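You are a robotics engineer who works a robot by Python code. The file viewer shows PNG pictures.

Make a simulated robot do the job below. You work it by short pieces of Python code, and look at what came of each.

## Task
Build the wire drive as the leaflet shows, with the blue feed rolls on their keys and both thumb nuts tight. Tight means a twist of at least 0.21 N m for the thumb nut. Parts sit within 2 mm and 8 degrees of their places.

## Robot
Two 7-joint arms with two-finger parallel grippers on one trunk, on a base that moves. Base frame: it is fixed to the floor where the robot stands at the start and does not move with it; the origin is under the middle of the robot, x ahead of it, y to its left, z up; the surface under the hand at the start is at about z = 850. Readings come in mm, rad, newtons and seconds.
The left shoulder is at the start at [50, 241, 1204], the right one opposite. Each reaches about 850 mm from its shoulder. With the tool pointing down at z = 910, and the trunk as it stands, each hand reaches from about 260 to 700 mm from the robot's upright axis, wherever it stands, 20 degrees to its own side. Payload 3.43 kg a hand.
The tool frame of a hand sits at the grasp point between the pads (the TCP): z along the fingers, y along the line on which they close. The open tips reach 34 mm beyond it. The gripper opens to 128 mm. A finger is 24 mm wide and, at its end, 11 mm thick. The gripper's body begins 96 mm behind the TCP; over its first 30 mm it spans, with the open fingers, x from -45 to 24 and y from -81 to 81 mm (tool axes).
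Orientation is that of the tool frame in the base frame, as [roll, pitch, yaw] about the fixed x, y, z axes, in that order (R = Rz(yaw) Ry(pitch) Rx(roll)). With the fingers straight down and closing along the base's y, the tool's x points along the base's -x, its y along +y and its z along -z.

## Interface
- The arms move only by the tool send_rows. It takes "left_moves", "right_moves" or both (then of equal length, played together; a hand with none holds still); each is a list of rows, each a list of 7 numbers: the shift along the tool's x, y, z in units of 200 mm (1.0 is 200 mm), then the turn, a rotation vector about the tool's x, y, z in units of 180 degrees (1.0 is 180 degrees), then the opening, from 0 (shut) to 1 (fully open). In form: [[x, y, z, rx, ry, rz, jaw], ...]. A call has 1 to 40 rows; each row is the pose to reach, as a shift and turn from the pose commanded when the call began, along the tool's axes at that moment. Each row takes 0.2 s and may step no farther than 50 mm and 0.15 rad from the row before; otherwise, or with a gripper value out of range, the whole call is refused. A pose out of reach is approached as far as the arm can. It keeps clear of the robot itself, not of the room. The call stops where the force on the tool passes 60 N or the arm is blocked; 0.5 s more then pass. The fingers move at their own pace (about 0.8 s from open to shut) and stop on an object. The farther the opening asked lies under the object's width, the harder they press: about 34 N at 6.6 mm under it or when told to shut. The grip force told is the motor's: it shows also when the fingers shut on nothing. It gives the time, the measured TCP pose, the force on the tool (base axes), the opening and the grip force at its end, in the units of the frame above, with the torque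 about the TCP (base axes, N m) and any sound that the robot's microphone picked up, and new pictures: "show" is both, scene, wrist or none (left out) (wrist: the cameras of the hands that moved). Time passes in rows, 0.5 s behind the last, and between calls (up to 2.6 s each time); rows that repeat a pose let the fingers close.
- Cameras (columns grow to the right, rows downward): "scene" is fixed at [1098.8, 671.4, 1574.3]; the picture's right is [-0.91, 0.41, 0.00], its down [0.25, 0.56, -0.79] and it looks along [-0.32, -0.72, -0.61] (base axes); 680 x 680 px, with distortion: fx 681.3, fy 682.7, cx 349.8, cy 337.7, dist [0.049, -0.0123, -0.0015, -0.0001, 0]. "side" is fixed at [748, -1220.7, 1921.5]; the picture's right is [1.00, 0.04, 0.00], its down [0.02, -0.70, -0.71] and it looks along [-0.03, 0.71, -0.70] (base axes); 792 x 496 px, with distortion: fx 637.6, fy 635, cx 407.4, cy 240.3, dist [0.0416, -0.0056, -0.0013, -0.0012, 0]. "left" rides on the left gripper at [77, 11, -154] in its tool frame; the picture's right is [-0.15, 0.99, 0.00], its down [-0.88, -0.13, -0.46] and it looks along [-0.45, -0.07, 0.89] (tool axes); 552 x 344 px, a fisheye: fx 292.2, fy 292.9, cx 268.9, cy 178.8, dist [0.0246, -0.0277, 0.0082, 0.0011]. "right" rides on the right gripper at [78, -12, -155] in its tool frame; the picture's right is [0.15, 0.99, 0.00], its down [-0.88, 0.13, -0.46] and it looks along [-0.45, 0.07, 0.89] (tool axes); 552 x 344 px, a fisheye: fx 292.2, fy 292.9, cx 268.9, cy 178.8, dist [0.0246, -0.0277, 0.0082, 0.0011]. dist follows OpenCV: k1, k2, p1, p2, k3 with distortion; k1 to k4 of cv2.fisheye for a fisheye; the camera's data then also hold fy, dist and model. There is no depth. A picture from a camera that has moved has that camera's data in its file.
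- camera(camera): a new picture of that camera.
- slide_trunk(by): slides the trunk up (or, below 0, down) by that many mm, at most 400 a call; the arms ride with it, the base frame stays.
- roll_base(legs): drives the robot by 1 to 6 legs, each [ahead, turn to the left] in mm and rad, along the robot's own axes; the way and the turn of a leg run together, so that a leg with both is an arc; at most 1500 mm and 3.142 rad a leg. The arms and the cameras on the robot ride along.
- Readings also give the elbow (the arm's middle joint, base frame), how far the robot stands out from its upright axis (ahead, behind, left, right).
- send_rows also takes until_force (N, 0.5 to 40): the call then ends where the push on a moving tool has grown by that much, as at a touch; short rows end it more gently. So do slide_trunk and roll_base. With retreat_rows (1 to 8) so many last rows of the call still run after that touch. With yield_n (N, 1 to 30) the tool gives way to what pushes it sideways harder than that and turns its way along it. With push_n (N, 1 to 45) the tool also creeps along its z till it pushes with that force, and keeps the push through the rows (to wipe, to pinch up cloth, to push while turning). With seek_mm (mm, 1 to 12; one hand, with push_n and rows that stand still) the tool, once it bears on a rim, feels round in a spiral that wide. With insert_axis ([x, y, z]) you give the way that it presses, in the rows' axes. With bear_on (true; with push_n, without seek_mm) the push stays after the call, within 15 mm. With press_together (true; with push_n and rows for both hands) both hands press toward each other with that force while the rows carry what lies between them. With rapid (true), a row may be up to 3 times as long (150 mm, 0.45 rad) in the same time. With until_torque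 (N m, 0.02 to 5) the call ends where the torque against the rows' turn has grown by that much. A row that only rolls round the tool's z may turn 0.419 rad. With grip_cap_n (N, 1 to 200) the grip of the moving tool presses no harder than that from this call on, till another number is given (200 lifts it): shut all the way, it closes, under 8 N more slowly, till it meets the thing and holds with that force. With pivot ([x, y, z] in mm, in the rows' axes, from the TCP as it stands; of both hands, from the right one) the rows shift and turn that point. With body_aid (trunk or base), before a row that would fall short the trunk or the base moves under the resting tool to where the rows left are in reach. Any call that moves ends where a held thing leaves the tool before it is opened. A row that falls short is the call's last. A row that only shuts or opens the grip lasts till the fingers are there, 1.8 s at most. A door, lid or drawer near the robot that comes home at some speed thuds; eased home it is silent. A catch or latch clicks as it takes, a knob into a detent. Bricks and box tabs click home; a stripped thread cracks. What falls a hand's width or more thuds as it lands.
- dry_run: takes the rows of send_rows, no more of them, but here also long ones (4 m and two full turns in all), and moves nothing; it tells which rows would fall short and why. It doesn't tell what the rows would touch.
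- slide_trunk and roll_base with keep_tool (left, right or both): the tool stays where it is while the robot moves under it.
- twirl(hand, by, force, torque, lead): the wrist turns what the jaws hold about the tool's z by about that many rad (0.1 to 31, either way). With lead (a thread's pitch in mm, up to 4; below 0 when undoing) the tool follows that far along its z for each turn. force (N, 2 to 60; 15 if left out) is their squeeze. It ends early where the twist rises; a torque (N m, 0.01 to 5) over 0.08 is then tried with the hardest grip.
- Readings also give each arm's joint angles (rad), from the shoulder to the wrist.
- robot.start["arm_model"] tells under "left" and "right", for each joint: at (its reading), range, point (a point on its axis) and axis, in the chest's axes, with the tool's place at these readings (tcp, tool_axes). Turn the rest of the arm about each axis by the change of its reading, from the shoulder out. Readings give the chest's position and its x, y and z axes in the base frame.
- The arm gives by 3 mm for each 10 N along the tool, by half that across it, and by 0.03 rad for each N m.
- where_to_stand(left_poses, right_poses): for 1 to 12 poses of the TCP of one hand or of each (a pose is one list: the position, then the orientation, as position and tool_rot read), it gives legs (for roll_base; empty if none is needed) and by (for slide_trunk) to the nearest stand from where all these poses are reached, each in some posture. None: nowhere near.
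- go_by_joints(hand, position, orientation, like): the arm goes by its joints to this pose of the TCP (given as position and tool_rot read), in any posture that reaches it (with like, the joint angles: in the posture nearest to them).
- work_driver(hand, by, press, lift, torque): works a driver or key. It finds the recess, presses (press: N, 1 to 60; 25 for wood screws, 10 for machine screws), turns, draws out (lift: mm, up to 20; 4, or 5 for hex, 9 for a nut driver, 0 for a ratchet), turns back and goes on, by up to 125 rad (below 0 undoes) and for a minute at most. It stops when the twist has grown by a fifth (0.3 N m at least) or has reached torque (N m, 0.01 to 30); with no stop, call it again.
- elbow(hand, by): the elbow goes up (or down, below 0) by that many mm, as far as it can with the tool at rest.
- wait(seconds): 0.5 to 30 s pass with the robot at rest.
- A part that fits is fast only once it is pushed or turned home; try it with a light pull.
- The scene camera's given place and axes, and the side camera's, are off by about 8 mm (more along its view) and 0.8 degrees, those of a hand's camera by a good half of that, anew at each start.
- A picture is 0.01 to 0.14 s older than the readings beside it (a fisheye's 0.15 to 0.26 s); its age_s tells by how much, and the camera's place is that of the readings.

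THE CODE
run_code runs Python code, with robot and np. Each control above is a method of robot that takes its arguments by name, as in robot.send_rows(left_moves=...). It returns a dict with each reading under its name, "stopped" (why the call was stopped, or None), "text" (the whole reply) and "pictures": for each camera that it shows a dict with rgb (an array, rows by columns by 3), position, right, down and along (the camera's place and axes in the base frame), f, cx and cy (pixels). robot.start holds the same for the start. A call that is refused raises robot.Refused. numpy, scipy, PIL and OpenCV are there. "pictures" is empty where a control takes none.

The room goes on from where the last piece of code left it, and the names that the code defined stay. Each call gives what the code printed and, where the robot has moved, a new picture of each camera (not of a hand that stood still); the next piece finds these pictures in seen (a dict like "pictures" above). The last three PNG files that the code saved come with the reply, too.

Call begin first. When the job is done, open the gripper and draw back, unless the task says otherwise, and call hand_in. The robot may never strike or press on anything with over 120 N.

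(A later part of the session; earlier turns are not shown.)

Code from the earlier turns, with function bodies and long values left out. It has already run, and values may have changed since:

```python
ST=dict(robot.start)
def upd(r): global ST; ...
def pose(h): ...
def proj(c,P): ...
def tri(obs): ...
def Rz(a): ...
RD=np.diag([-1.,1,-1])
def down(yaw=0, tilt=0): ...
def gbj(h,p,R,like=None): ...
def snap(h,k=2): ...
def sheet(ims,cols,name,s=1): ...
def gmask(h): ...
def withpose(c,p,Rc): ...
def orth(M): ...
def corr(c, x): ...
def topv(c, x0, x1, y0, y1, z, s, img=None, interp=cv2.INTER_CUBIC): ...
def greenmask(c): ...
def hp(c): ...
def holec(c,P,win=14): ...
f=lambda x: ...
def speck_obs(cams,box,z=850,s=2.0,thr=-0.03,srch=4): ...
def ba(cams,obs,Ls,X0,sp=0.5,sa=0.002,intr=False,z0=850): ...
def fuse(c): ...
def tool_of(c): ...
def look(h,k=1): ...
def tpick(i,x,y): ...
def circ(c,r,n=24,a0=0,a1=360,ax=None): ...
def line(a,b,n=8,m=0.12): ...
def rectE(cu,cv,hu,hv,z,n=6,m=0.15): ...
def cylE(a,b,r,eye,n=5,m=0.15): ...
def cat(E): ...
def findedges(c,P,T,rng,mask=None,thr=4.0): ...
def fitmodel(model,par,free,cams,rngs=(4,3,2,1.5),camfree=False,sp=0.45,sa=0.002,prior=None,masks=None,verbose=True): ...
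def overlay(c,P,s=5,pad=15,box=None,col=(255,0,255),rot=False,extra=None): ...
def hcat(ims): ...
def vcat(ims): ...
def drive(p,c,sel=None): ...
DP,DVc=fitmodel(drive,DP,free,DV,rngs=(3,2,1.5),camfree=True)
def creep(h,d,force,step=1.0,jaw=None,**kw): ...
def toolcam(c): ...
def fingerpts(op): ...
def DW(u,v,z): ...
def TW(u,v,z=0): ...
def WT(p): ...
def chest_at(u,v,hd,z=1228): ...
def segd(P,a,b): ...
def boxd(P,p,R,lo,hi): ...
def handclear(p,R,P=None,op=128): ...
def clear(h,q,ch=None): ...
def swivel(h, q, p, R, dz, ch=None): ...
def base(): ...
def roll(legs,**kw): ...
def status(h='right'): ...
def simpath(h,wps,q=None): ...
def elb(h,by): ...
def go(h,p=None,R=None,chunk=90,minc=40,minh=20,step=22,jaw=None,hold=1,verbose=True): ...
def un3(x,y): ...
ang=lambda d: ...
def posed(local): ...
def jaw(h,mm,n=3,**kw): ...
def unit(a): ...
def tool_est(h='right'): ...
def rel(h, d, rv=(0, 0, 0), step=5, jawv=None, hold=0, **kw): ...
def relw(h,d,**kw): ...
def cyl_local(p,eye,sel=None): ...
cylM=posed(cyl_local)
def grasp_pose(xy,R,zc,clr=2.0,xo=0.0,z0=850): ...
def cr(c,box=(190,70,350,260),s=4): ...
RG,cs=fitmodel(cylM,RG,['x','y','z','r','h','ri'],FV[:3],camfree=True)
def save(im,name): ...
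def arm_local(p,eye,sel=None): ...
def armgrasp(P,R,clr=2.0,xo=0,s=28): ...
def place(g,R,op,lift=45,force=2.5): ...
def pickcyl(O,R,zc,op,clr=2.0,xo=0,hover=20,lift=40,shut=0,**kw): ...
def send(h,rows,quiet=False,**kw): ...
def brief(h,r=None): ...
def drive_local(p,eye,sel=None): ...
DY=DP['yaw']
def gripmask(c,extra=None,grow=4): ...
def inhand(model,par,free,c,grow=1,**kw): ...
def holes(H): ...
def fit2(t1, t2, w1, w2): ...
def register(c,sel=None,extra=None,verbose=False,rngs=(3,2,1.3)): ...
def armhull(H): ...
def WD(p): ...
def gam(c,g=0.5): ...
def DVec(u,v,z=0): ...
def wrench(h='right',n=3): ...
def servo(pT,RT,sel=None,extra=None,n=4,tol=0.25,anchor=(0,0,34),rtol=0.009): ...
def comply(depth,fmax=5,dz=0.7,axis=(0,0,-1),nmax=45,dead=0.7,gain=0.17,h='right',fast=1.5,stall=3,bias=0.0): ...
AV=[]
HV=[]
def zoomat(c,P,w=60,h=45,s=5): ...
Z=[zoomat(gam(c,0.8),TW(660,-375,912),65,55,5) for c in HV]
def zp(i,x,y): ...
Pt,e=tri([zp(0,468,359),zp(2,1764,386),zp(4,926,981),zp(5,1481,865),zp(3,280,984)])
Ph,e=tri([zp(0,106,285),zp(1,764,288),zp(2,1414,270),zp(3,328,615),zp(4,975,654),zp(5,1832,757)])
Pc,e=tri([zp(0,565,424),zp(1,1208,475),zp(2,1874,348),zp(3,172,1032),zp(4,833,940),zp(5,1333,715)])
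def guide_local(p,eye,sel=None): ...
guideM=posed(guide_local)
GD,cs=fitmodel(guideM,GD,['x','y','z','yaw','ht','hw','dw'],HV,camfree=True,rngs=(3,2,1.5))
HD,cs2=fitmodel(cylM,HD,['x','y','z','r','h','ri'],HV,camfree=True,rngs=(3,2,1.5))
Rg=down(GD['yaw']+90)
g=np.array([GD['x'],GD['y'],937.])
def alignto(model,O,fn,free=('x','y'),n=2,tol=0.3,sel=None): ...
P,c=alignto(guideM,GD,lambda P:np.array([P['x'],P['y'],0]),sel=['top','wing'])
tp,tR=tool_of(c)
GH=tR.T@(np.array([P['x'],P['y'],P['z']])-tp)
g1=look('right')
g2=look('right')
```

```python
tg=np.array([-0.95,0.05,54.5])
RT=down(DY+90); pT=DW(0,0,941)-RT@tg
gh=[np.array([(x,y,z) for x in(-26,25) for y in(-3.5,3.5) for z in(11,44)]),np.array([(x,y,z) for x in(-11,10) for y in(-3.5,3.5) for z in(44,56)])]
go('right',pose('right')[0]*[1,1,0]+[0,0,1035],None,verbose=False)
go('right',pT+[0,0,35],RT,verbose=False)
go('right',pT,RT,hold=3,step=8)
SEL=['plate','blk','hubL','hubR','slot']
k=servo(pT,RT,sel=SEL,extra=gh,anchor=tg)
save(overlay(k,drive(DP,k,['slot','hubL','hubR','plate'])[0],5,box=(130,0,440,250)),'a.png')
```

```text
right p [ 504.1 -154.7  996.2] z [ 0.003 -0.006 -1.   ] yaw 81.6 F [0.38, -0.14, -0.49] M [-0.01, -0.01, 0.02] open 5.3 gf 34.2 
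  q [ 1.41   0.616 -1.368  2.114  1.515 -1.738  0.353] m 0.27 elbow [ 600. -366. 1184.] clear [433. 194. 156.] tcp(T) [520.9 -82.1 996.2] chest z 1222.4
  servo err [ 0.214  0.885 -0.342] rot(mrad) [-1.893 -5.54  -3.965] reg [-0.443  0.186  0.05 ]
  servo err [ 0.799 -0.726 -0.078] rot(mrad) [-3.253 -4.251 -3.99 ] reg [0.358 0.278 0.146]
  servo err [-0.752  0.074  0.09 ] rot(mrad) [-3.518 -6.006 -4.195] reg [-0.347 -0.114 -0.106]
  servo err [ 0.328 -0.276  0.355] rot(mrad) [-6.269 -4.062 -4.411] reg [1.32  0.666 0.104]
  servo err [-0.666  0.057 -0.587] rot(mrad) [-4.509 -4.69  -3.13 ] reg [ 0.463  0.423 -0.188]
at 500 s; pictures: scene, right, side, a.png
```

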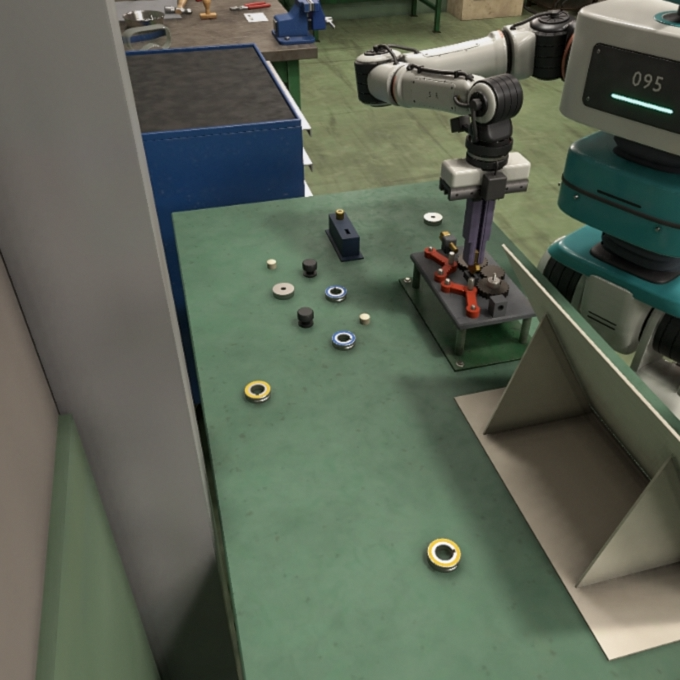

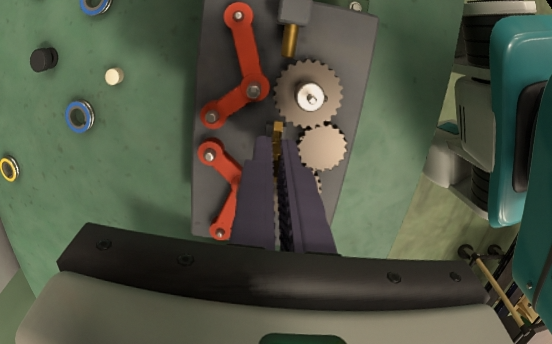

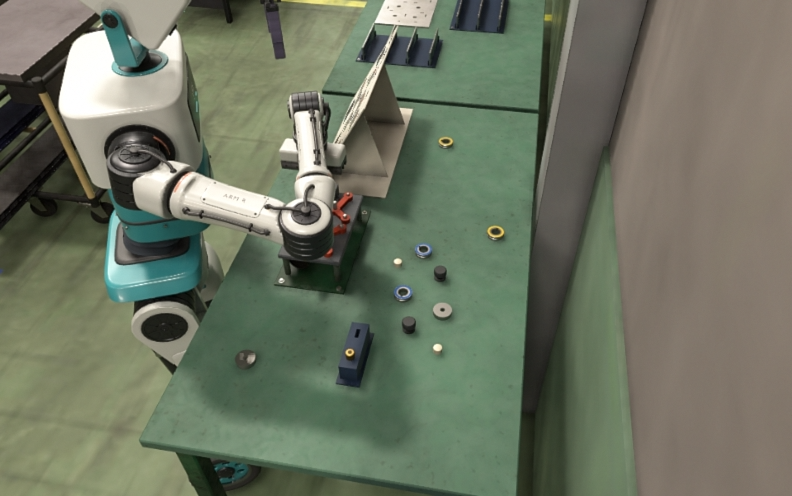

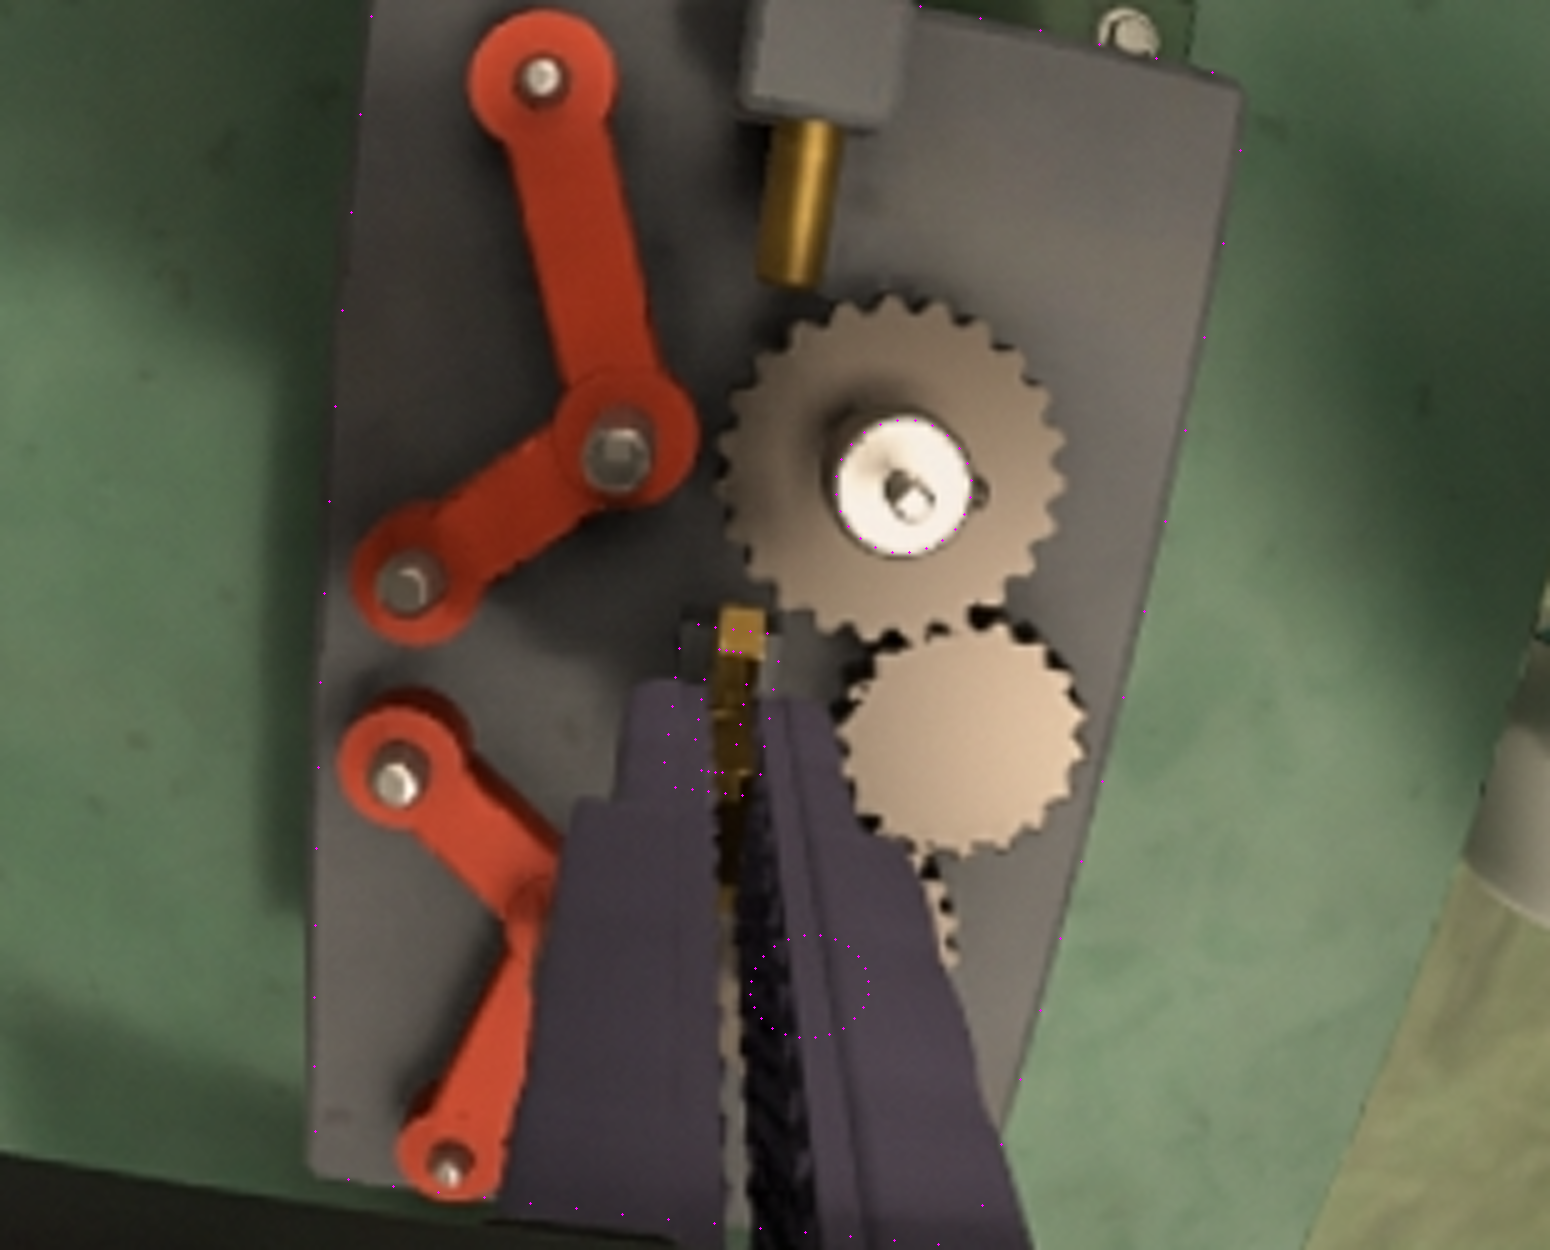

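```python
def err_now(tg,target,sel=SEL,extra=None):
    k=register(look('right'),sel,extra); tp,tR=tool_of(k); return WD(tp+tR@tg)-np.array(target),k
for i in range(3):
    upd(robot.wait(seconds=1.0)); e,k=err_now(tg,(0,0,941),extra=gh); print('wait',e,pose('right')[0],ST['right_joint angles'])
for d in [(-0.3,0),(-0.3,0),(-0.3,0),(0.3,0),(0.3,0),(0,0.3),(0,0.3),(0,-0.3),(0,-0.3)]:
    relw('right',DVec(*d),hold=3,quiet=True); e,k=err_now(tg,(0,0,941),extra=gh); print(d,e,pose('right')[0],ST['right_joint angles'],ST['chest position'])
```

```text
wait [0.636 0.029 0.639] [ 504.2 -154.2  996.7] [1.412, 0.614, -1.367, 2.11, 1.513, -1.738, 0.349]
wait [0.628 0.025 0.635] [ 504.2 -154.2  996.7] [1.412, 0.614, -1.367, 2.11, 1.513, -1.738, 0.349]
wait [0.645 0.03  0.622] [ 504.2 -154.2  996.7] [1.412, 0.614, -1.367, 2.11, 1.513, -1.738, 0.349]
(-0.3, 0) [ 0.048 -0.492  0.269] [ 503.6 -154.5  996.8] [1.41, 0.614, -1.367, 2.112, 1.513, -1.738, 0.353] [127.7, -152.2, 1222.4]
(-0.3, 0) [-0.055 -0.365  0.318] [ 503.6 -154.5  996.8] [1.41, 0.614, -1.367, 2.114, 1.513, -1.738, 0.353] [127.7, -152.2, 1222.4]
(-0.3, 0) [-0.044 -0.384  0.3  ] [ 503.6 -154.5  996.8] [1.41, 0.614, -1.367, 2.114, 1.513, -1.738, 0.353] [127.7, -152.2, 1222.4]
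(0.3, 0) [-0.038 -0.375  0.249] [ 503.6 -154.5  996.8] [1.41, 0.614, -1.367, 2.114, 1.513, -1.738, 0.353] [127.7, -152.2, 1222.4]
(0.3, 0) [-0.049 -0.39   0.306] [ 503.6 -154.5  996.8] [1.41, 0.614, -1.367, 2.114, 1.513, -1.738, 0.353] [127.7, -152.2, 1222.4]
(0, 0.3) [-0.039 -0.379  0.314] [ 503.6 -154.5  996.8] [1.41, 0.614, -1.367, 2.114, 1.513, -1.738, 0.353] [127.7, -152.2, 1222.4]
(0, 0.3) [0.206 0.592 1.348] [ 503.1 -153.2  997.3] [1.412, 0.611, -1.367, 2.108, 1.515, -1.738, 0.351] [127.7, -152.2, 1222.4]
(0, -0.3) [-0.077 -0.455  0.771] [ 502.9 -154.5  997.2] [1.44, 0.616, -1.386, 2.11, 1.534, -1.724, 0.354] [127.7, -152.0, 1218.9]
(0, -0.3) [0.115 0.077 0.867] [ 502.7 -154.5  997. ] [1.44, 0.616, -1.386, 2.11, 1.534, -1.724, 0.354] [127.6, -152.1, 1219.0]
at 512 s; pictures: scene, side
```

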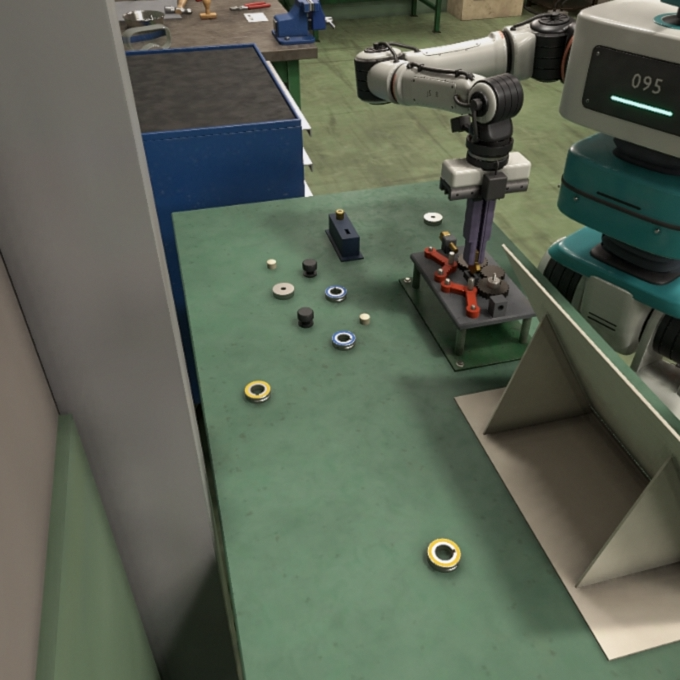

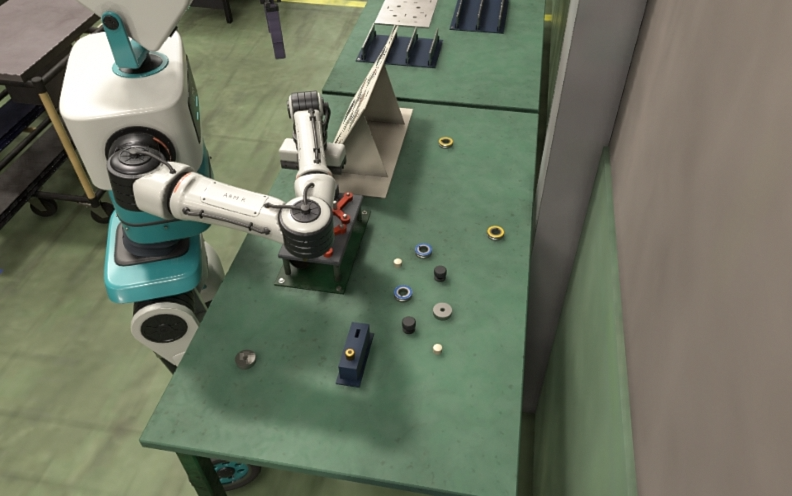

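```python
def vinsert(tg,target,zend,sel=SEL,extra=None,fmax=4,bias=0.4,nmax=40,dz=1.2,zfree=None,gain=0.6):
    # lower step by step; steer by picture in free air and by side force in contact
    F,M=wrench(); hi=0
    for i in range(nmax):
        e,k=err_now(tg,(*target,0),sel,extra); fa=F[2]+bias; fl=F*[1,1,0]
        print('  %2d off %5.2f %5.2f z %.1f  push %.1f side %.1f %.1f'%(i,e[0],e[1],e[2],fa,*(Rz(-DY)@fl)[:2]),'M',M)
        if e[2]<=zend: return 'depth'
        d=np.zeros(3)
        if np.linalg.norm(fl)>0.9: d=fl*0.17
        elif zfree is None or e[2]>zfree: d=-gain*DVec(e[0],e[1])
        if np.linalg.norm(d)>0.5: d*=0.5/np.linalg.norm(d)
        if fa>fmax*0.8:
            hi+=1
            if hi>=4: return 'force'
        else: hi=0
        if fa<fmax: d[2]=-(dz if fa<1 else min(0.7,(fmax+1-fa)*0.3))
        r=relw('right',d,step=2,hold=4,quiet=True); F=np.array(r['right_mean force']); M=np.array(r['right_moment'])
    return 'n'
print(vinsert(tg,(0,0),921,extra=gh,zfree=933))
k=look('right'); save(cr(k,(190,60,380,240),5),'a.png')
```

```text
0 off  0.14  0.10 z 942.0  push -0.1 side 0.3 -0.0 M [0.   0.02 0.02]
   1 off -0.00 -0.47 z 939.8  push -0.2 side 0.4 -0.3 M [-0.01  0.03  0.  ]
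   2 off  0.04 -0.43 z 938.8  push -0.2 side -0.1 0.1 M [0.01 0.   0.02]
   3 off  0.30  0.56 z 937.8  push 0.0 side -0.0 0.1 M [ 0.01  0.   -0.02]
   4 off  0.07 -0.53 z 936.5  push -0.0 side -0.2 -0.1 M [0.   0.02 0.01]
   5 off -0.07 -0.42 z 935.2  push -0.3 side -0.1 -0.1 M [-0.01 -0.01 -0.02]
   6 off -0.29  0.35 z 934.6  push -0.3 side 0.6 0.0 M [ 0.01 -0.03 -0.02]
   7 off -0.18  0.45 z 933.2  push -0.3 side 0.6 0.2 M [-0.02 -0.03  0.01]
   8 off -0.18  0.04 z 932.4  push 0.4 side 0.7 1.5 M [ 0.06 -0.06  0.  ]
   9 off -0.12  0.06 z 930.9  push -0.2 side 0.3 0.8 M [ 0.   -0.02 -0.01]
  10 off -0.18  0.05 z 929.7  push -0.3 side -0.1 0.6 M [ 0.04 -0.02  0.  ]
  11 off -0.12  0.06 z 928.4  push -0.3 side -0.0 0.2 M [-0.02  0.02 -0.02]
  12 off -0.03 -0.00 z 927.5  push -0.2 side 0.1 -0.0 M [-0.01  0.01  0.  ]
  13 off -0.02 -0.11 z 926.8  push -0.0 side 0.2 0.0 M [ 0.02 -0.03  0.  ]
  14 off -0.03  0.08 z 924.7  push 0.4 side 0.2 -0.2 M [0.02 0.   0.03]
  15 off -0.03  0.12 z 924.7  push 3.0 side -0.3 -0.4 M [ 0.04  0.01 -0.01]
  16 off -0.00  0.22 z 924.8  push 5.5 side -0.4 -0.9 M [ 0.05 -0.04 -0.01]
  17 off  0.10  0.24 z 925.0  push 5.3 side -0.2 -0.6 M [0.04 0.01 0.04]
  18 off  0.11  0.28 z 924.9  push 4.9 side -0.2 -0.5 M [ 0.07  0.   -0.02]
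  19 off  0.12  0.31 z 924.9  push 5.1 side -0.3 -0.5 M [ 0.01 -0.01 -0.01]
force
at 533 s; pictures: scene, right, side, a.png
```

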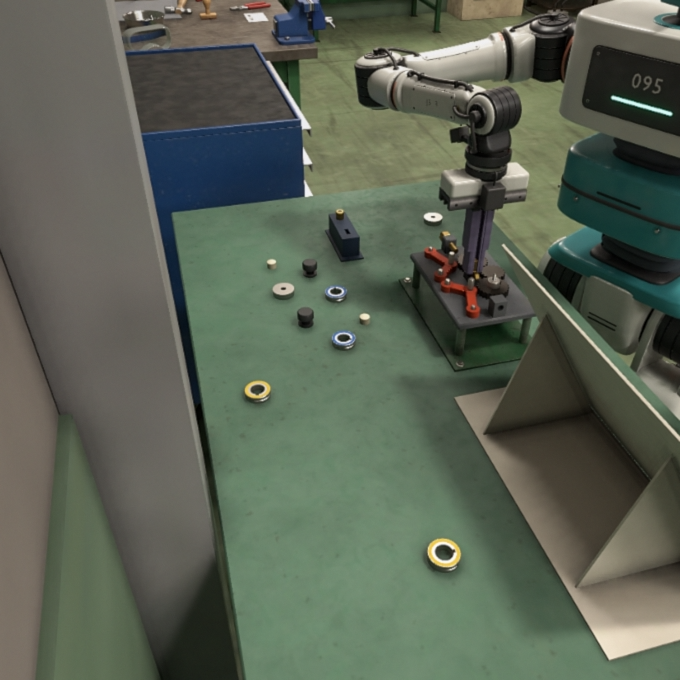

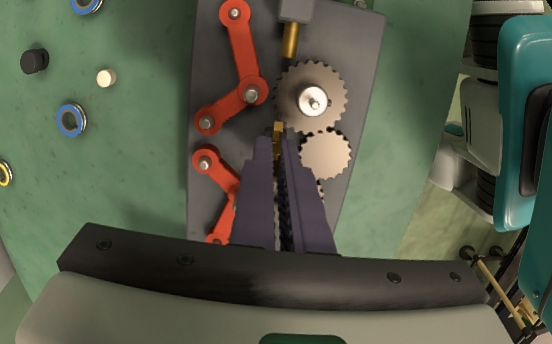

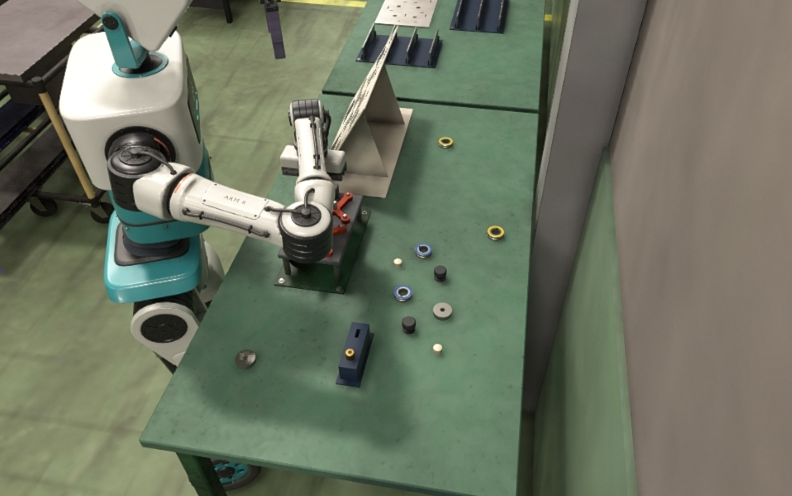

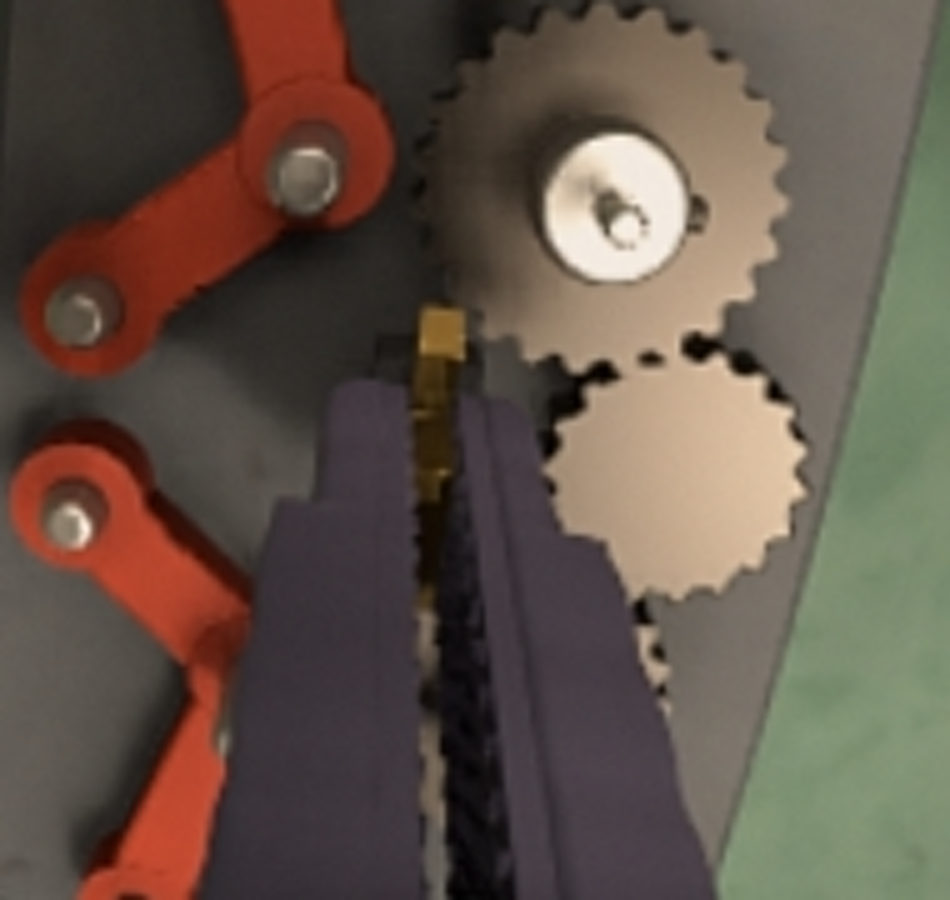

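```python
relw('right',(0,0,1.0),step=1,hold=2,quiet=True)
jaw('right',18,4,quiet=True)
r=relw('right',(0,0,45),step=4,until_force=5)
AV=[]
for u,v,z,yw,tl in[(30,0,1025,90,0),(70,0,1020,30,0),(95,0,1020,0,0),(10,0,1015,10,28),(0,-10,1020,150,0)]:
    go('right',DW(u,v,z),down(DY+yw,tl),jaw=1.0,hold=3,verbose=False); AV.append(register(look('right'),['plate','blk','hubL','hubR']))
go('right',DW(60,-30,1030),down(DY+40,0),verbose=False)
def axle_local(p,eye,sel=None):
    a=np.degrees(np.arctan2(eye[1],eye[0]))
    return cat([circ((0,0,0),p['rt'],12),circ((0,0,-p['h']),p['rb'],14)]+cylE((0,0,-p['h']+2),(0,0,-2),p['r'],eye,4))
axleM=posed(axle_local); AX={}; ims=[]
for s in(1,-1):
    p=DW(20.6,s*42,958); A=dict(x=p[0],y=p[1],z=958,yaw=0,rt=3.6,r=4.6,h=21,rb=10.6)
    A,_=fitmodel(axleM,A,['x','y','z','rt','r','h','rb'],AV,rngs=(3,2,1.5)); AX[s]=A; print(WD([A['x'],A['y'],A['z']]))
    ims.append(hcat([overlay(c,axleM(A,c)[0],7,pad=6) for c in AV]))
save(vcat(ims),'a.png'); save(cr(AV[3],(130,20,430,200),5),'b.png')
```

```text
right p [ 503.6 -153.9 1022.6] z [ 0.004 -0.004 -1.   ] yaw 81.7 F [-0.5, 0.0, -0.3] M [0.0, -0.02, 0.01] open 18.3 gf 0.1 
x=529.15(0.07) y=-114.95(0.11) z=957.24(0.33) rt=3.83(0.08) r=5.03(0.09) h=21.17(0.38) rb=10.86(0.09) | n 156 med|r| 0.28
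[ 20.331  41.715 957.239]
x=517.09(0.07) y=-197.75(0.07) z=957.48(0.32) rt=3.92(0.08) r=3.98(0.11) h=21.60(0.45) rb=10.87(0.08) | n 147 med|r| 0.31
[ 20.058 -41.958 957.478]
at 554 s; pictures: scene, right, side, a.png, b.png
```

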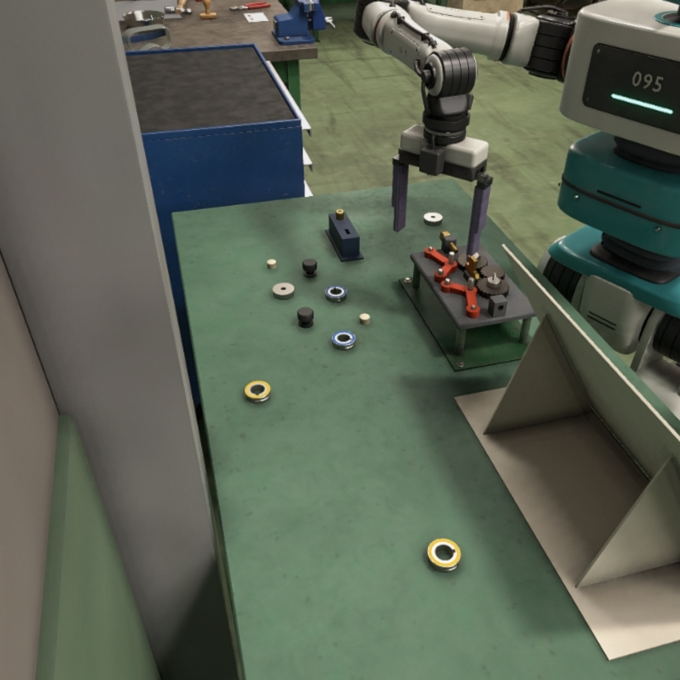

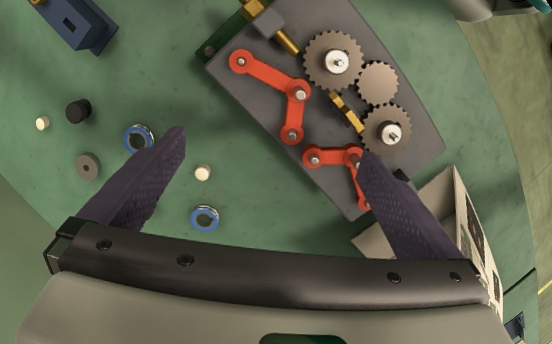

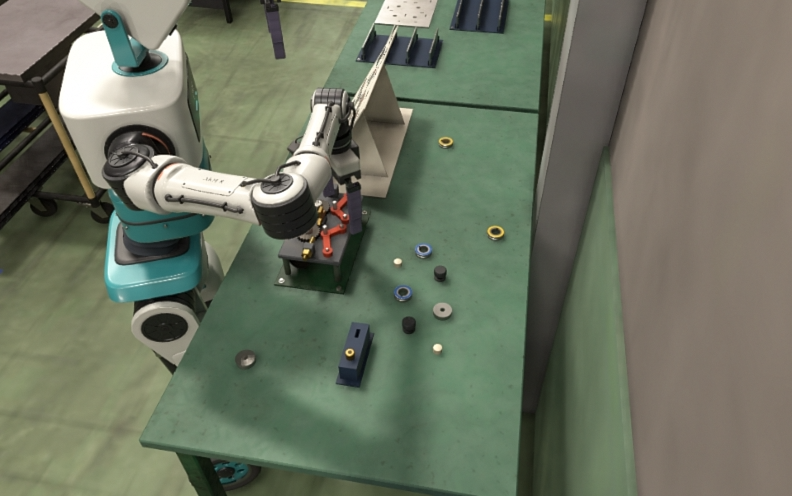

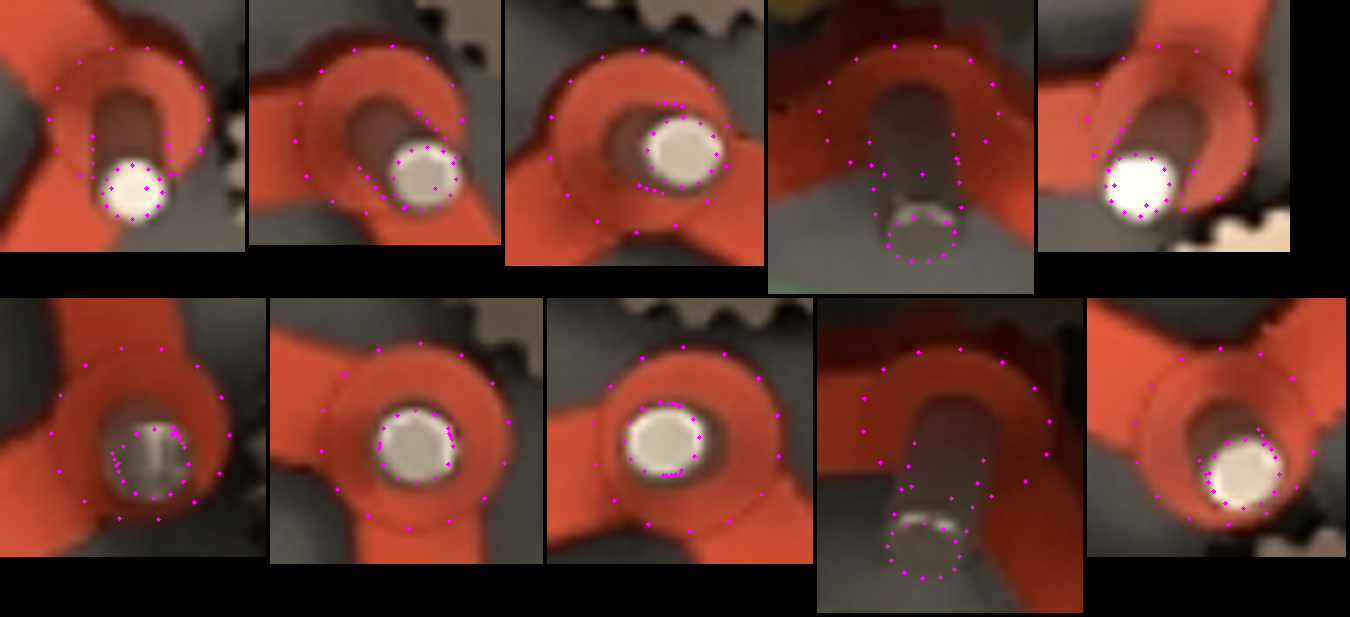

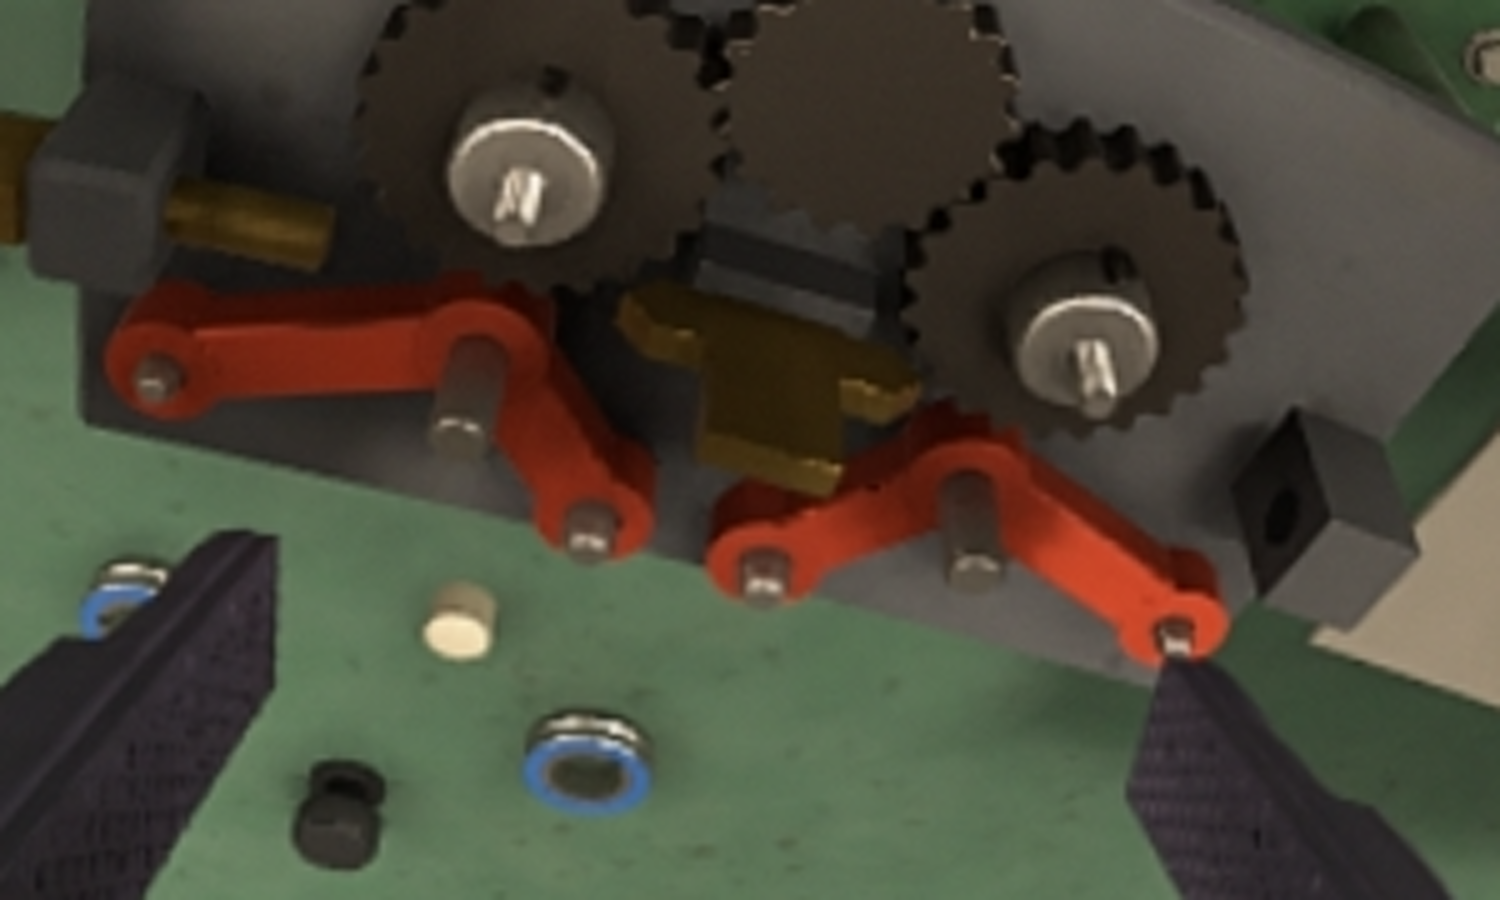

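```python
p=TW(820,-235); RG.update(x=p[0],y=p[1])
go('right',TW(750,-200,1010),down(DY+10),verbose=False)
Rg=down(DY+10)
P,g1,g2,im=pickcyl(RG,Rg,857,56,clr=2.5,hover=18)
zg=tool_of(g1)[0][2]
H=dict(RG,R0=RD,x=0,y=0,z=zg-862,yaw=0)
H,tc=inhand(cylM,H,['x','y'],g2,rngs=(3,2,1.5))
H2,tc=inhand(cylM,dict(H,sel=['top','hole']),['x','y','z','ri'],g2,rngs=(2,1.5))
save(hcat([im,overlay(gam(tc,.7),cylM(H,tc)[0],6)]),'a.png'); print(zg)
for yw in(0,-40,40,90):
    print(yw,simpath('right',[(TW(560,-400,1000),down(DY+yw)),(TW(452,-425,950),None),(TW(452,-425,886),None)]))
```

```text
x=779.62(0.09) y=-348.85(0.09) | n 54 med|r| 0.15
corr [  2.094   0.495 -19.569]
right p [ 780.2 -347.7  885.7] z [ 0.005 -0.003 -1.   ] yaw 2.1 F [-0.09, 0.33, 0.15] M [0.01, 0.01, 0.03] open 38.3 gf 34.3 
right p [ 781.  -347.9  925.6] z [ 0.005 -0.001 -1.   ] yaw 2.1 F [-0.52, -0.53, -1.06] M [0.03, -0.04, 0.0] open 38.3 gf 33.8 
x=0.88(0.11) y=-0.00(0.13) | n 35 med|r| 0.23
x=0.03(0.46) y=0.21(0.15) z=25.83(1.11) ri=5.13(0.11) | n 29 med|r| 0.11
885.7104065260629
0 (array([ 1.617,  2.161, -2.13 ,  2.513,  1.15 , -1.3  ,  0.854]), array([483., 376., 337.]), np.float64(0.0), np.float64(25.026377234878755))
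-40 (array([ 1.619,  2.161, -2.131,  2.513,  1.15 , -1.301,  1.551]), array([483., 376., 337.]), np.float64(0.0), np.float64(25.021926675831924))
40 (array([ 1.615,  2.16 , -2.128,  2.513,  1.151, -1.299,  0.157]), array([483., 376., 337.]), np.float64(0.0), np.float64(25.0443169655586))
90 (array([ 1.612,  2.159, -2.127,  2.513,  1.151, -1.297, -0.715]), array([483., 376., 337.]), np.float64(0.0), np.float64(25.07263302907041))
at 564 s; pictures: scene, right, side, a.png
```

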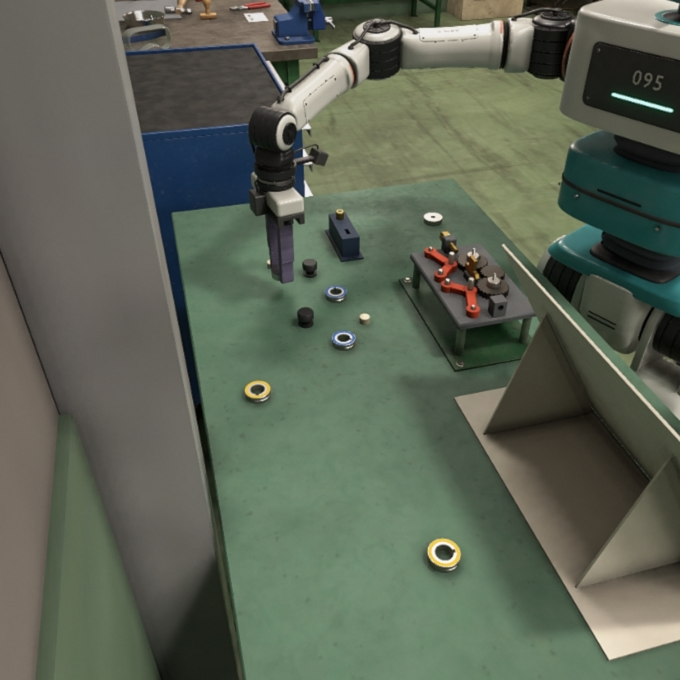

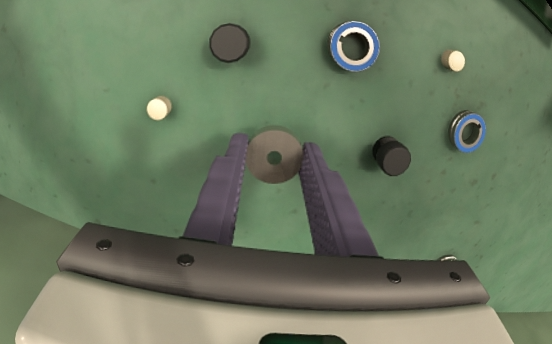

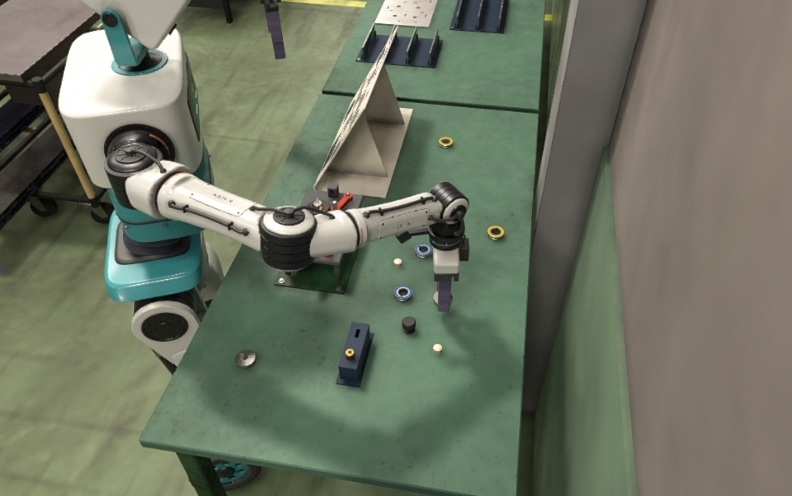

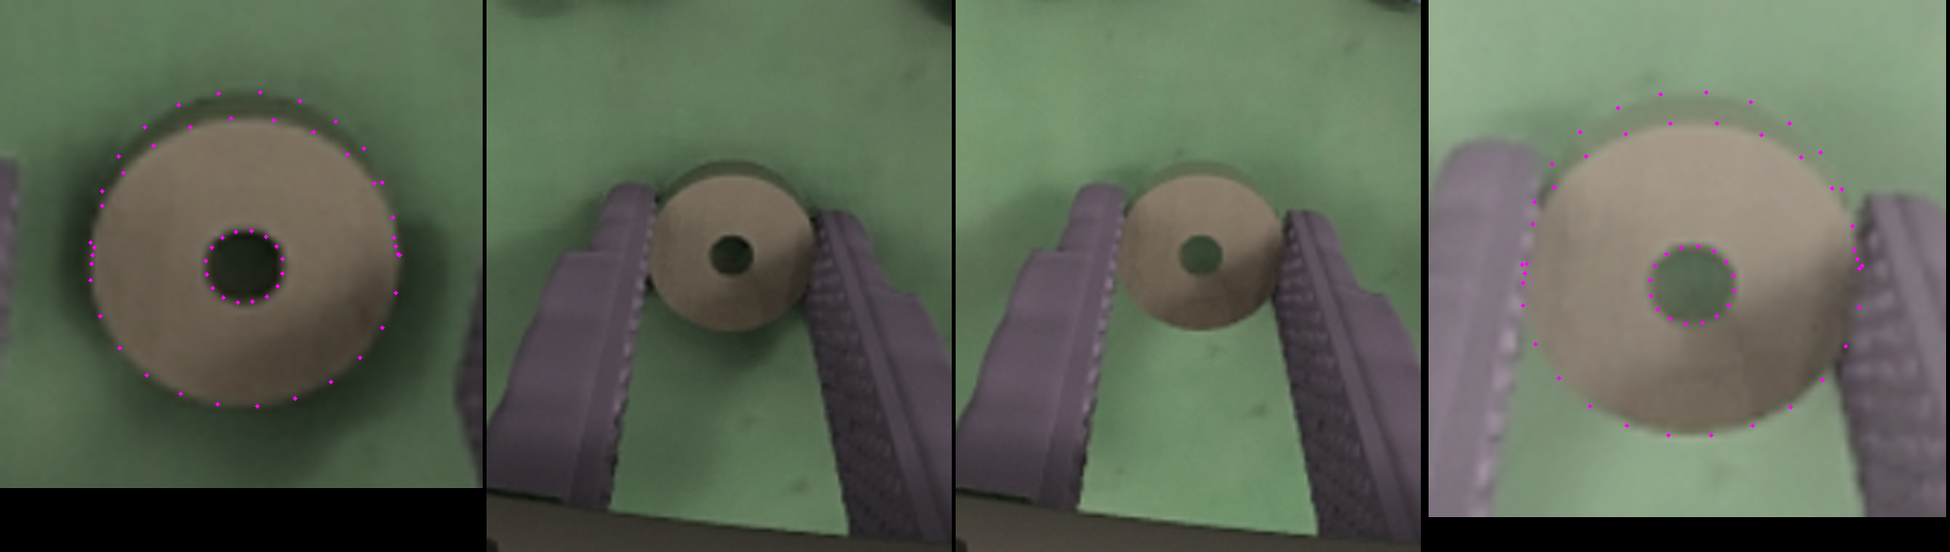

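```python
def hull_cyl(x,y,z0,z1,r): return [np.vstack([circ((x,y,z),r,24)[0] for z in(z0,z1)])]
def hover(tg,target,z,R,extra,sel=SEL,up=1030):
    pT=DW(*target,z)-R@tg
    go('right',pose('right')[0]*[1,1,0]+[0,0,up],None,verbose=False)
    go('right',pT*[1,1,0]+[0,0,max(up,pT[2]+15)],R,verbose=False)
    go('right',pT,R,hold=3,step=8,verbose=False)
    return servo(pT,R,sel=sel,extra=extra,anchor=tg,n=2,tol=0.45,rtol=0.007)
tg=np.array([0.7,0.1,35.7]); ex=hull_cyl(0.7,0.1,23.5,36,20.5); tgtL=(20.3,41.7); tgtR=(20.06,-41.96)
SEL=['plate','blk','hubL','hubR']
k=hover(tg,tgtL,963,down(DY),ex); status()
save(overlay(k,drive(DP,k,SEL)[0],4,box=(60,0,480,250),extra=circ(DW(*tgtL,957.4),3.9,12)[0]),'b.png')
print(vinsert(tg,tgtL,933,sel=SEL,extra=ex,zfree=956,bias=1.1,dz=1.4))
k=look('right'); save(cr(k,(190,60,380,240),5),'a.png')
```

```text
servo err [ 0.216  0.921 -0.361] rot(mrad) [-2.44   2.484 -3.024] reg [ 0.291 -0.486  0.575]
  servo err [-0.327  0.009 -0.268] rot(mrad) [-0.137  1.066 -2.036] reg [-0.083  0.859  0.053]
  q [ 1.777  0.497 -1.754  1.927  1.71  -1.433  1.845] m 0.57 elbow [ 601. -330. 1272.] clear [421. 157.  71.] tcp(T) [541.2 -39.1 998.5] chest z 1220.1
   0 off  0.29 -0.12 z 963.2  push 0.1 side -0.3 0.1 M [-0.04 -0.02  0.  ]
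   1 off  0.42 -0.08 z 961.8  push -0.4 side -0.4 0.0 M [ 0.01 -0.04  0.  ]
   2 off  0.36  0.05 z 960.4  push 0.2 side 0.0 0.0 M [ 0.   -0.01  0.03]
   3 off -0.00  0.21 z 959.4  push 0.1 side 0.4 0.1 M [-0.02  0.   -0.01]
   4 off  0.15  0.28 z 958.0  push -0.2 side -0.1 -0.3 M [-0.01 -0.02  0.  ]
   5 off  0.08  0.22 z 956.8  push -0.2 side -0.2 0.0 M [-0.01  0.05  0.  ]
   6 off -0.17 -0.50 z 955.6  push 0.3 side 0.2 0.2 M [ 0.04 -0.01  0.02]
   7 off -0.03 -0.56 z 953.2  push 0.0 side 0.2 0.2 M [ 0.03 -0.01  0.  ]
   8 off -0.02 -0.46 z 951.7  push -0.3 side 0.0 0.1 M [ 0.01  0.   -0.01]
   9 off -0.07 -0.57 z 950.6  push -0.2 side 0.0 -0.2 M [-0.02 -0.02  0.  ]
  10 off -0.01 -0.58 z 948.9  push -0.4 side 0.1 0.1 M [0.02 0.01 0.02]
  11 off -0.02 -0.58 z 947.7  push -0.1 side -0.1 0.1 M [-0.01  0.01  0.02]
  12 off  0.08 -0.52 z 947.1  push 0.0 side -0.2 -0.0 M [ 0.02 -0.01  0.  ]
  13 off  0.11 -0.59 z 945.6  push 0.1 side -0.0 0.1 M [-0.03 -0.01 -0.02]
  14 off  0.15 -0.49 z 944.2  push -0.2 side -0.3 0.2 M [-0.03  0.   -0.01]
  15 off  0.26 -0.45 z 942.6  push 0.0 side 0.1 -0.2 M [-0.05  0.02  0.  ]
  16 off -0.19 -0.25 z 941.2  push 0.2 side -0.0 -0.3 M [0.02 0.02 0.  ]
  17 off -0.08 -0.26 z 939.7  push -0.2 side 0.2 0.1 M [-0.04  0.01 -0.02]
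  18 off -0.18 -0.27 z 938.6  push -0.2 side 0.1 -0.1 M [0.03 0.   0.  ]
  19 off -0.08 -0.23 z 936.9  push -0.2 side 0.1 -0.1 M [0.   0.01 0.04]
  20 off -0.02 -0.17 z 936.7  push 3.5 side 0.1 -0.0 M [ 0.01 -0.07 -0.01]
  21 off -0.03 -0.17 z 936.7  push 3.8 side 0.4 0.3 M [-0.01 -0.04 -0.01]
  22 off -0.04 -0.16 z 936.7  push 6.3 side 0.1 -0.4 M [-0.02 -0.03  0.04]
  23 off -0.03 -0.15 z 936.7  push 6.1 side 0.1 -0.1 M [-0.03 -0.01  0.01]
force
at 598 s; pictures: scene, right, side, b.png, a.png
```

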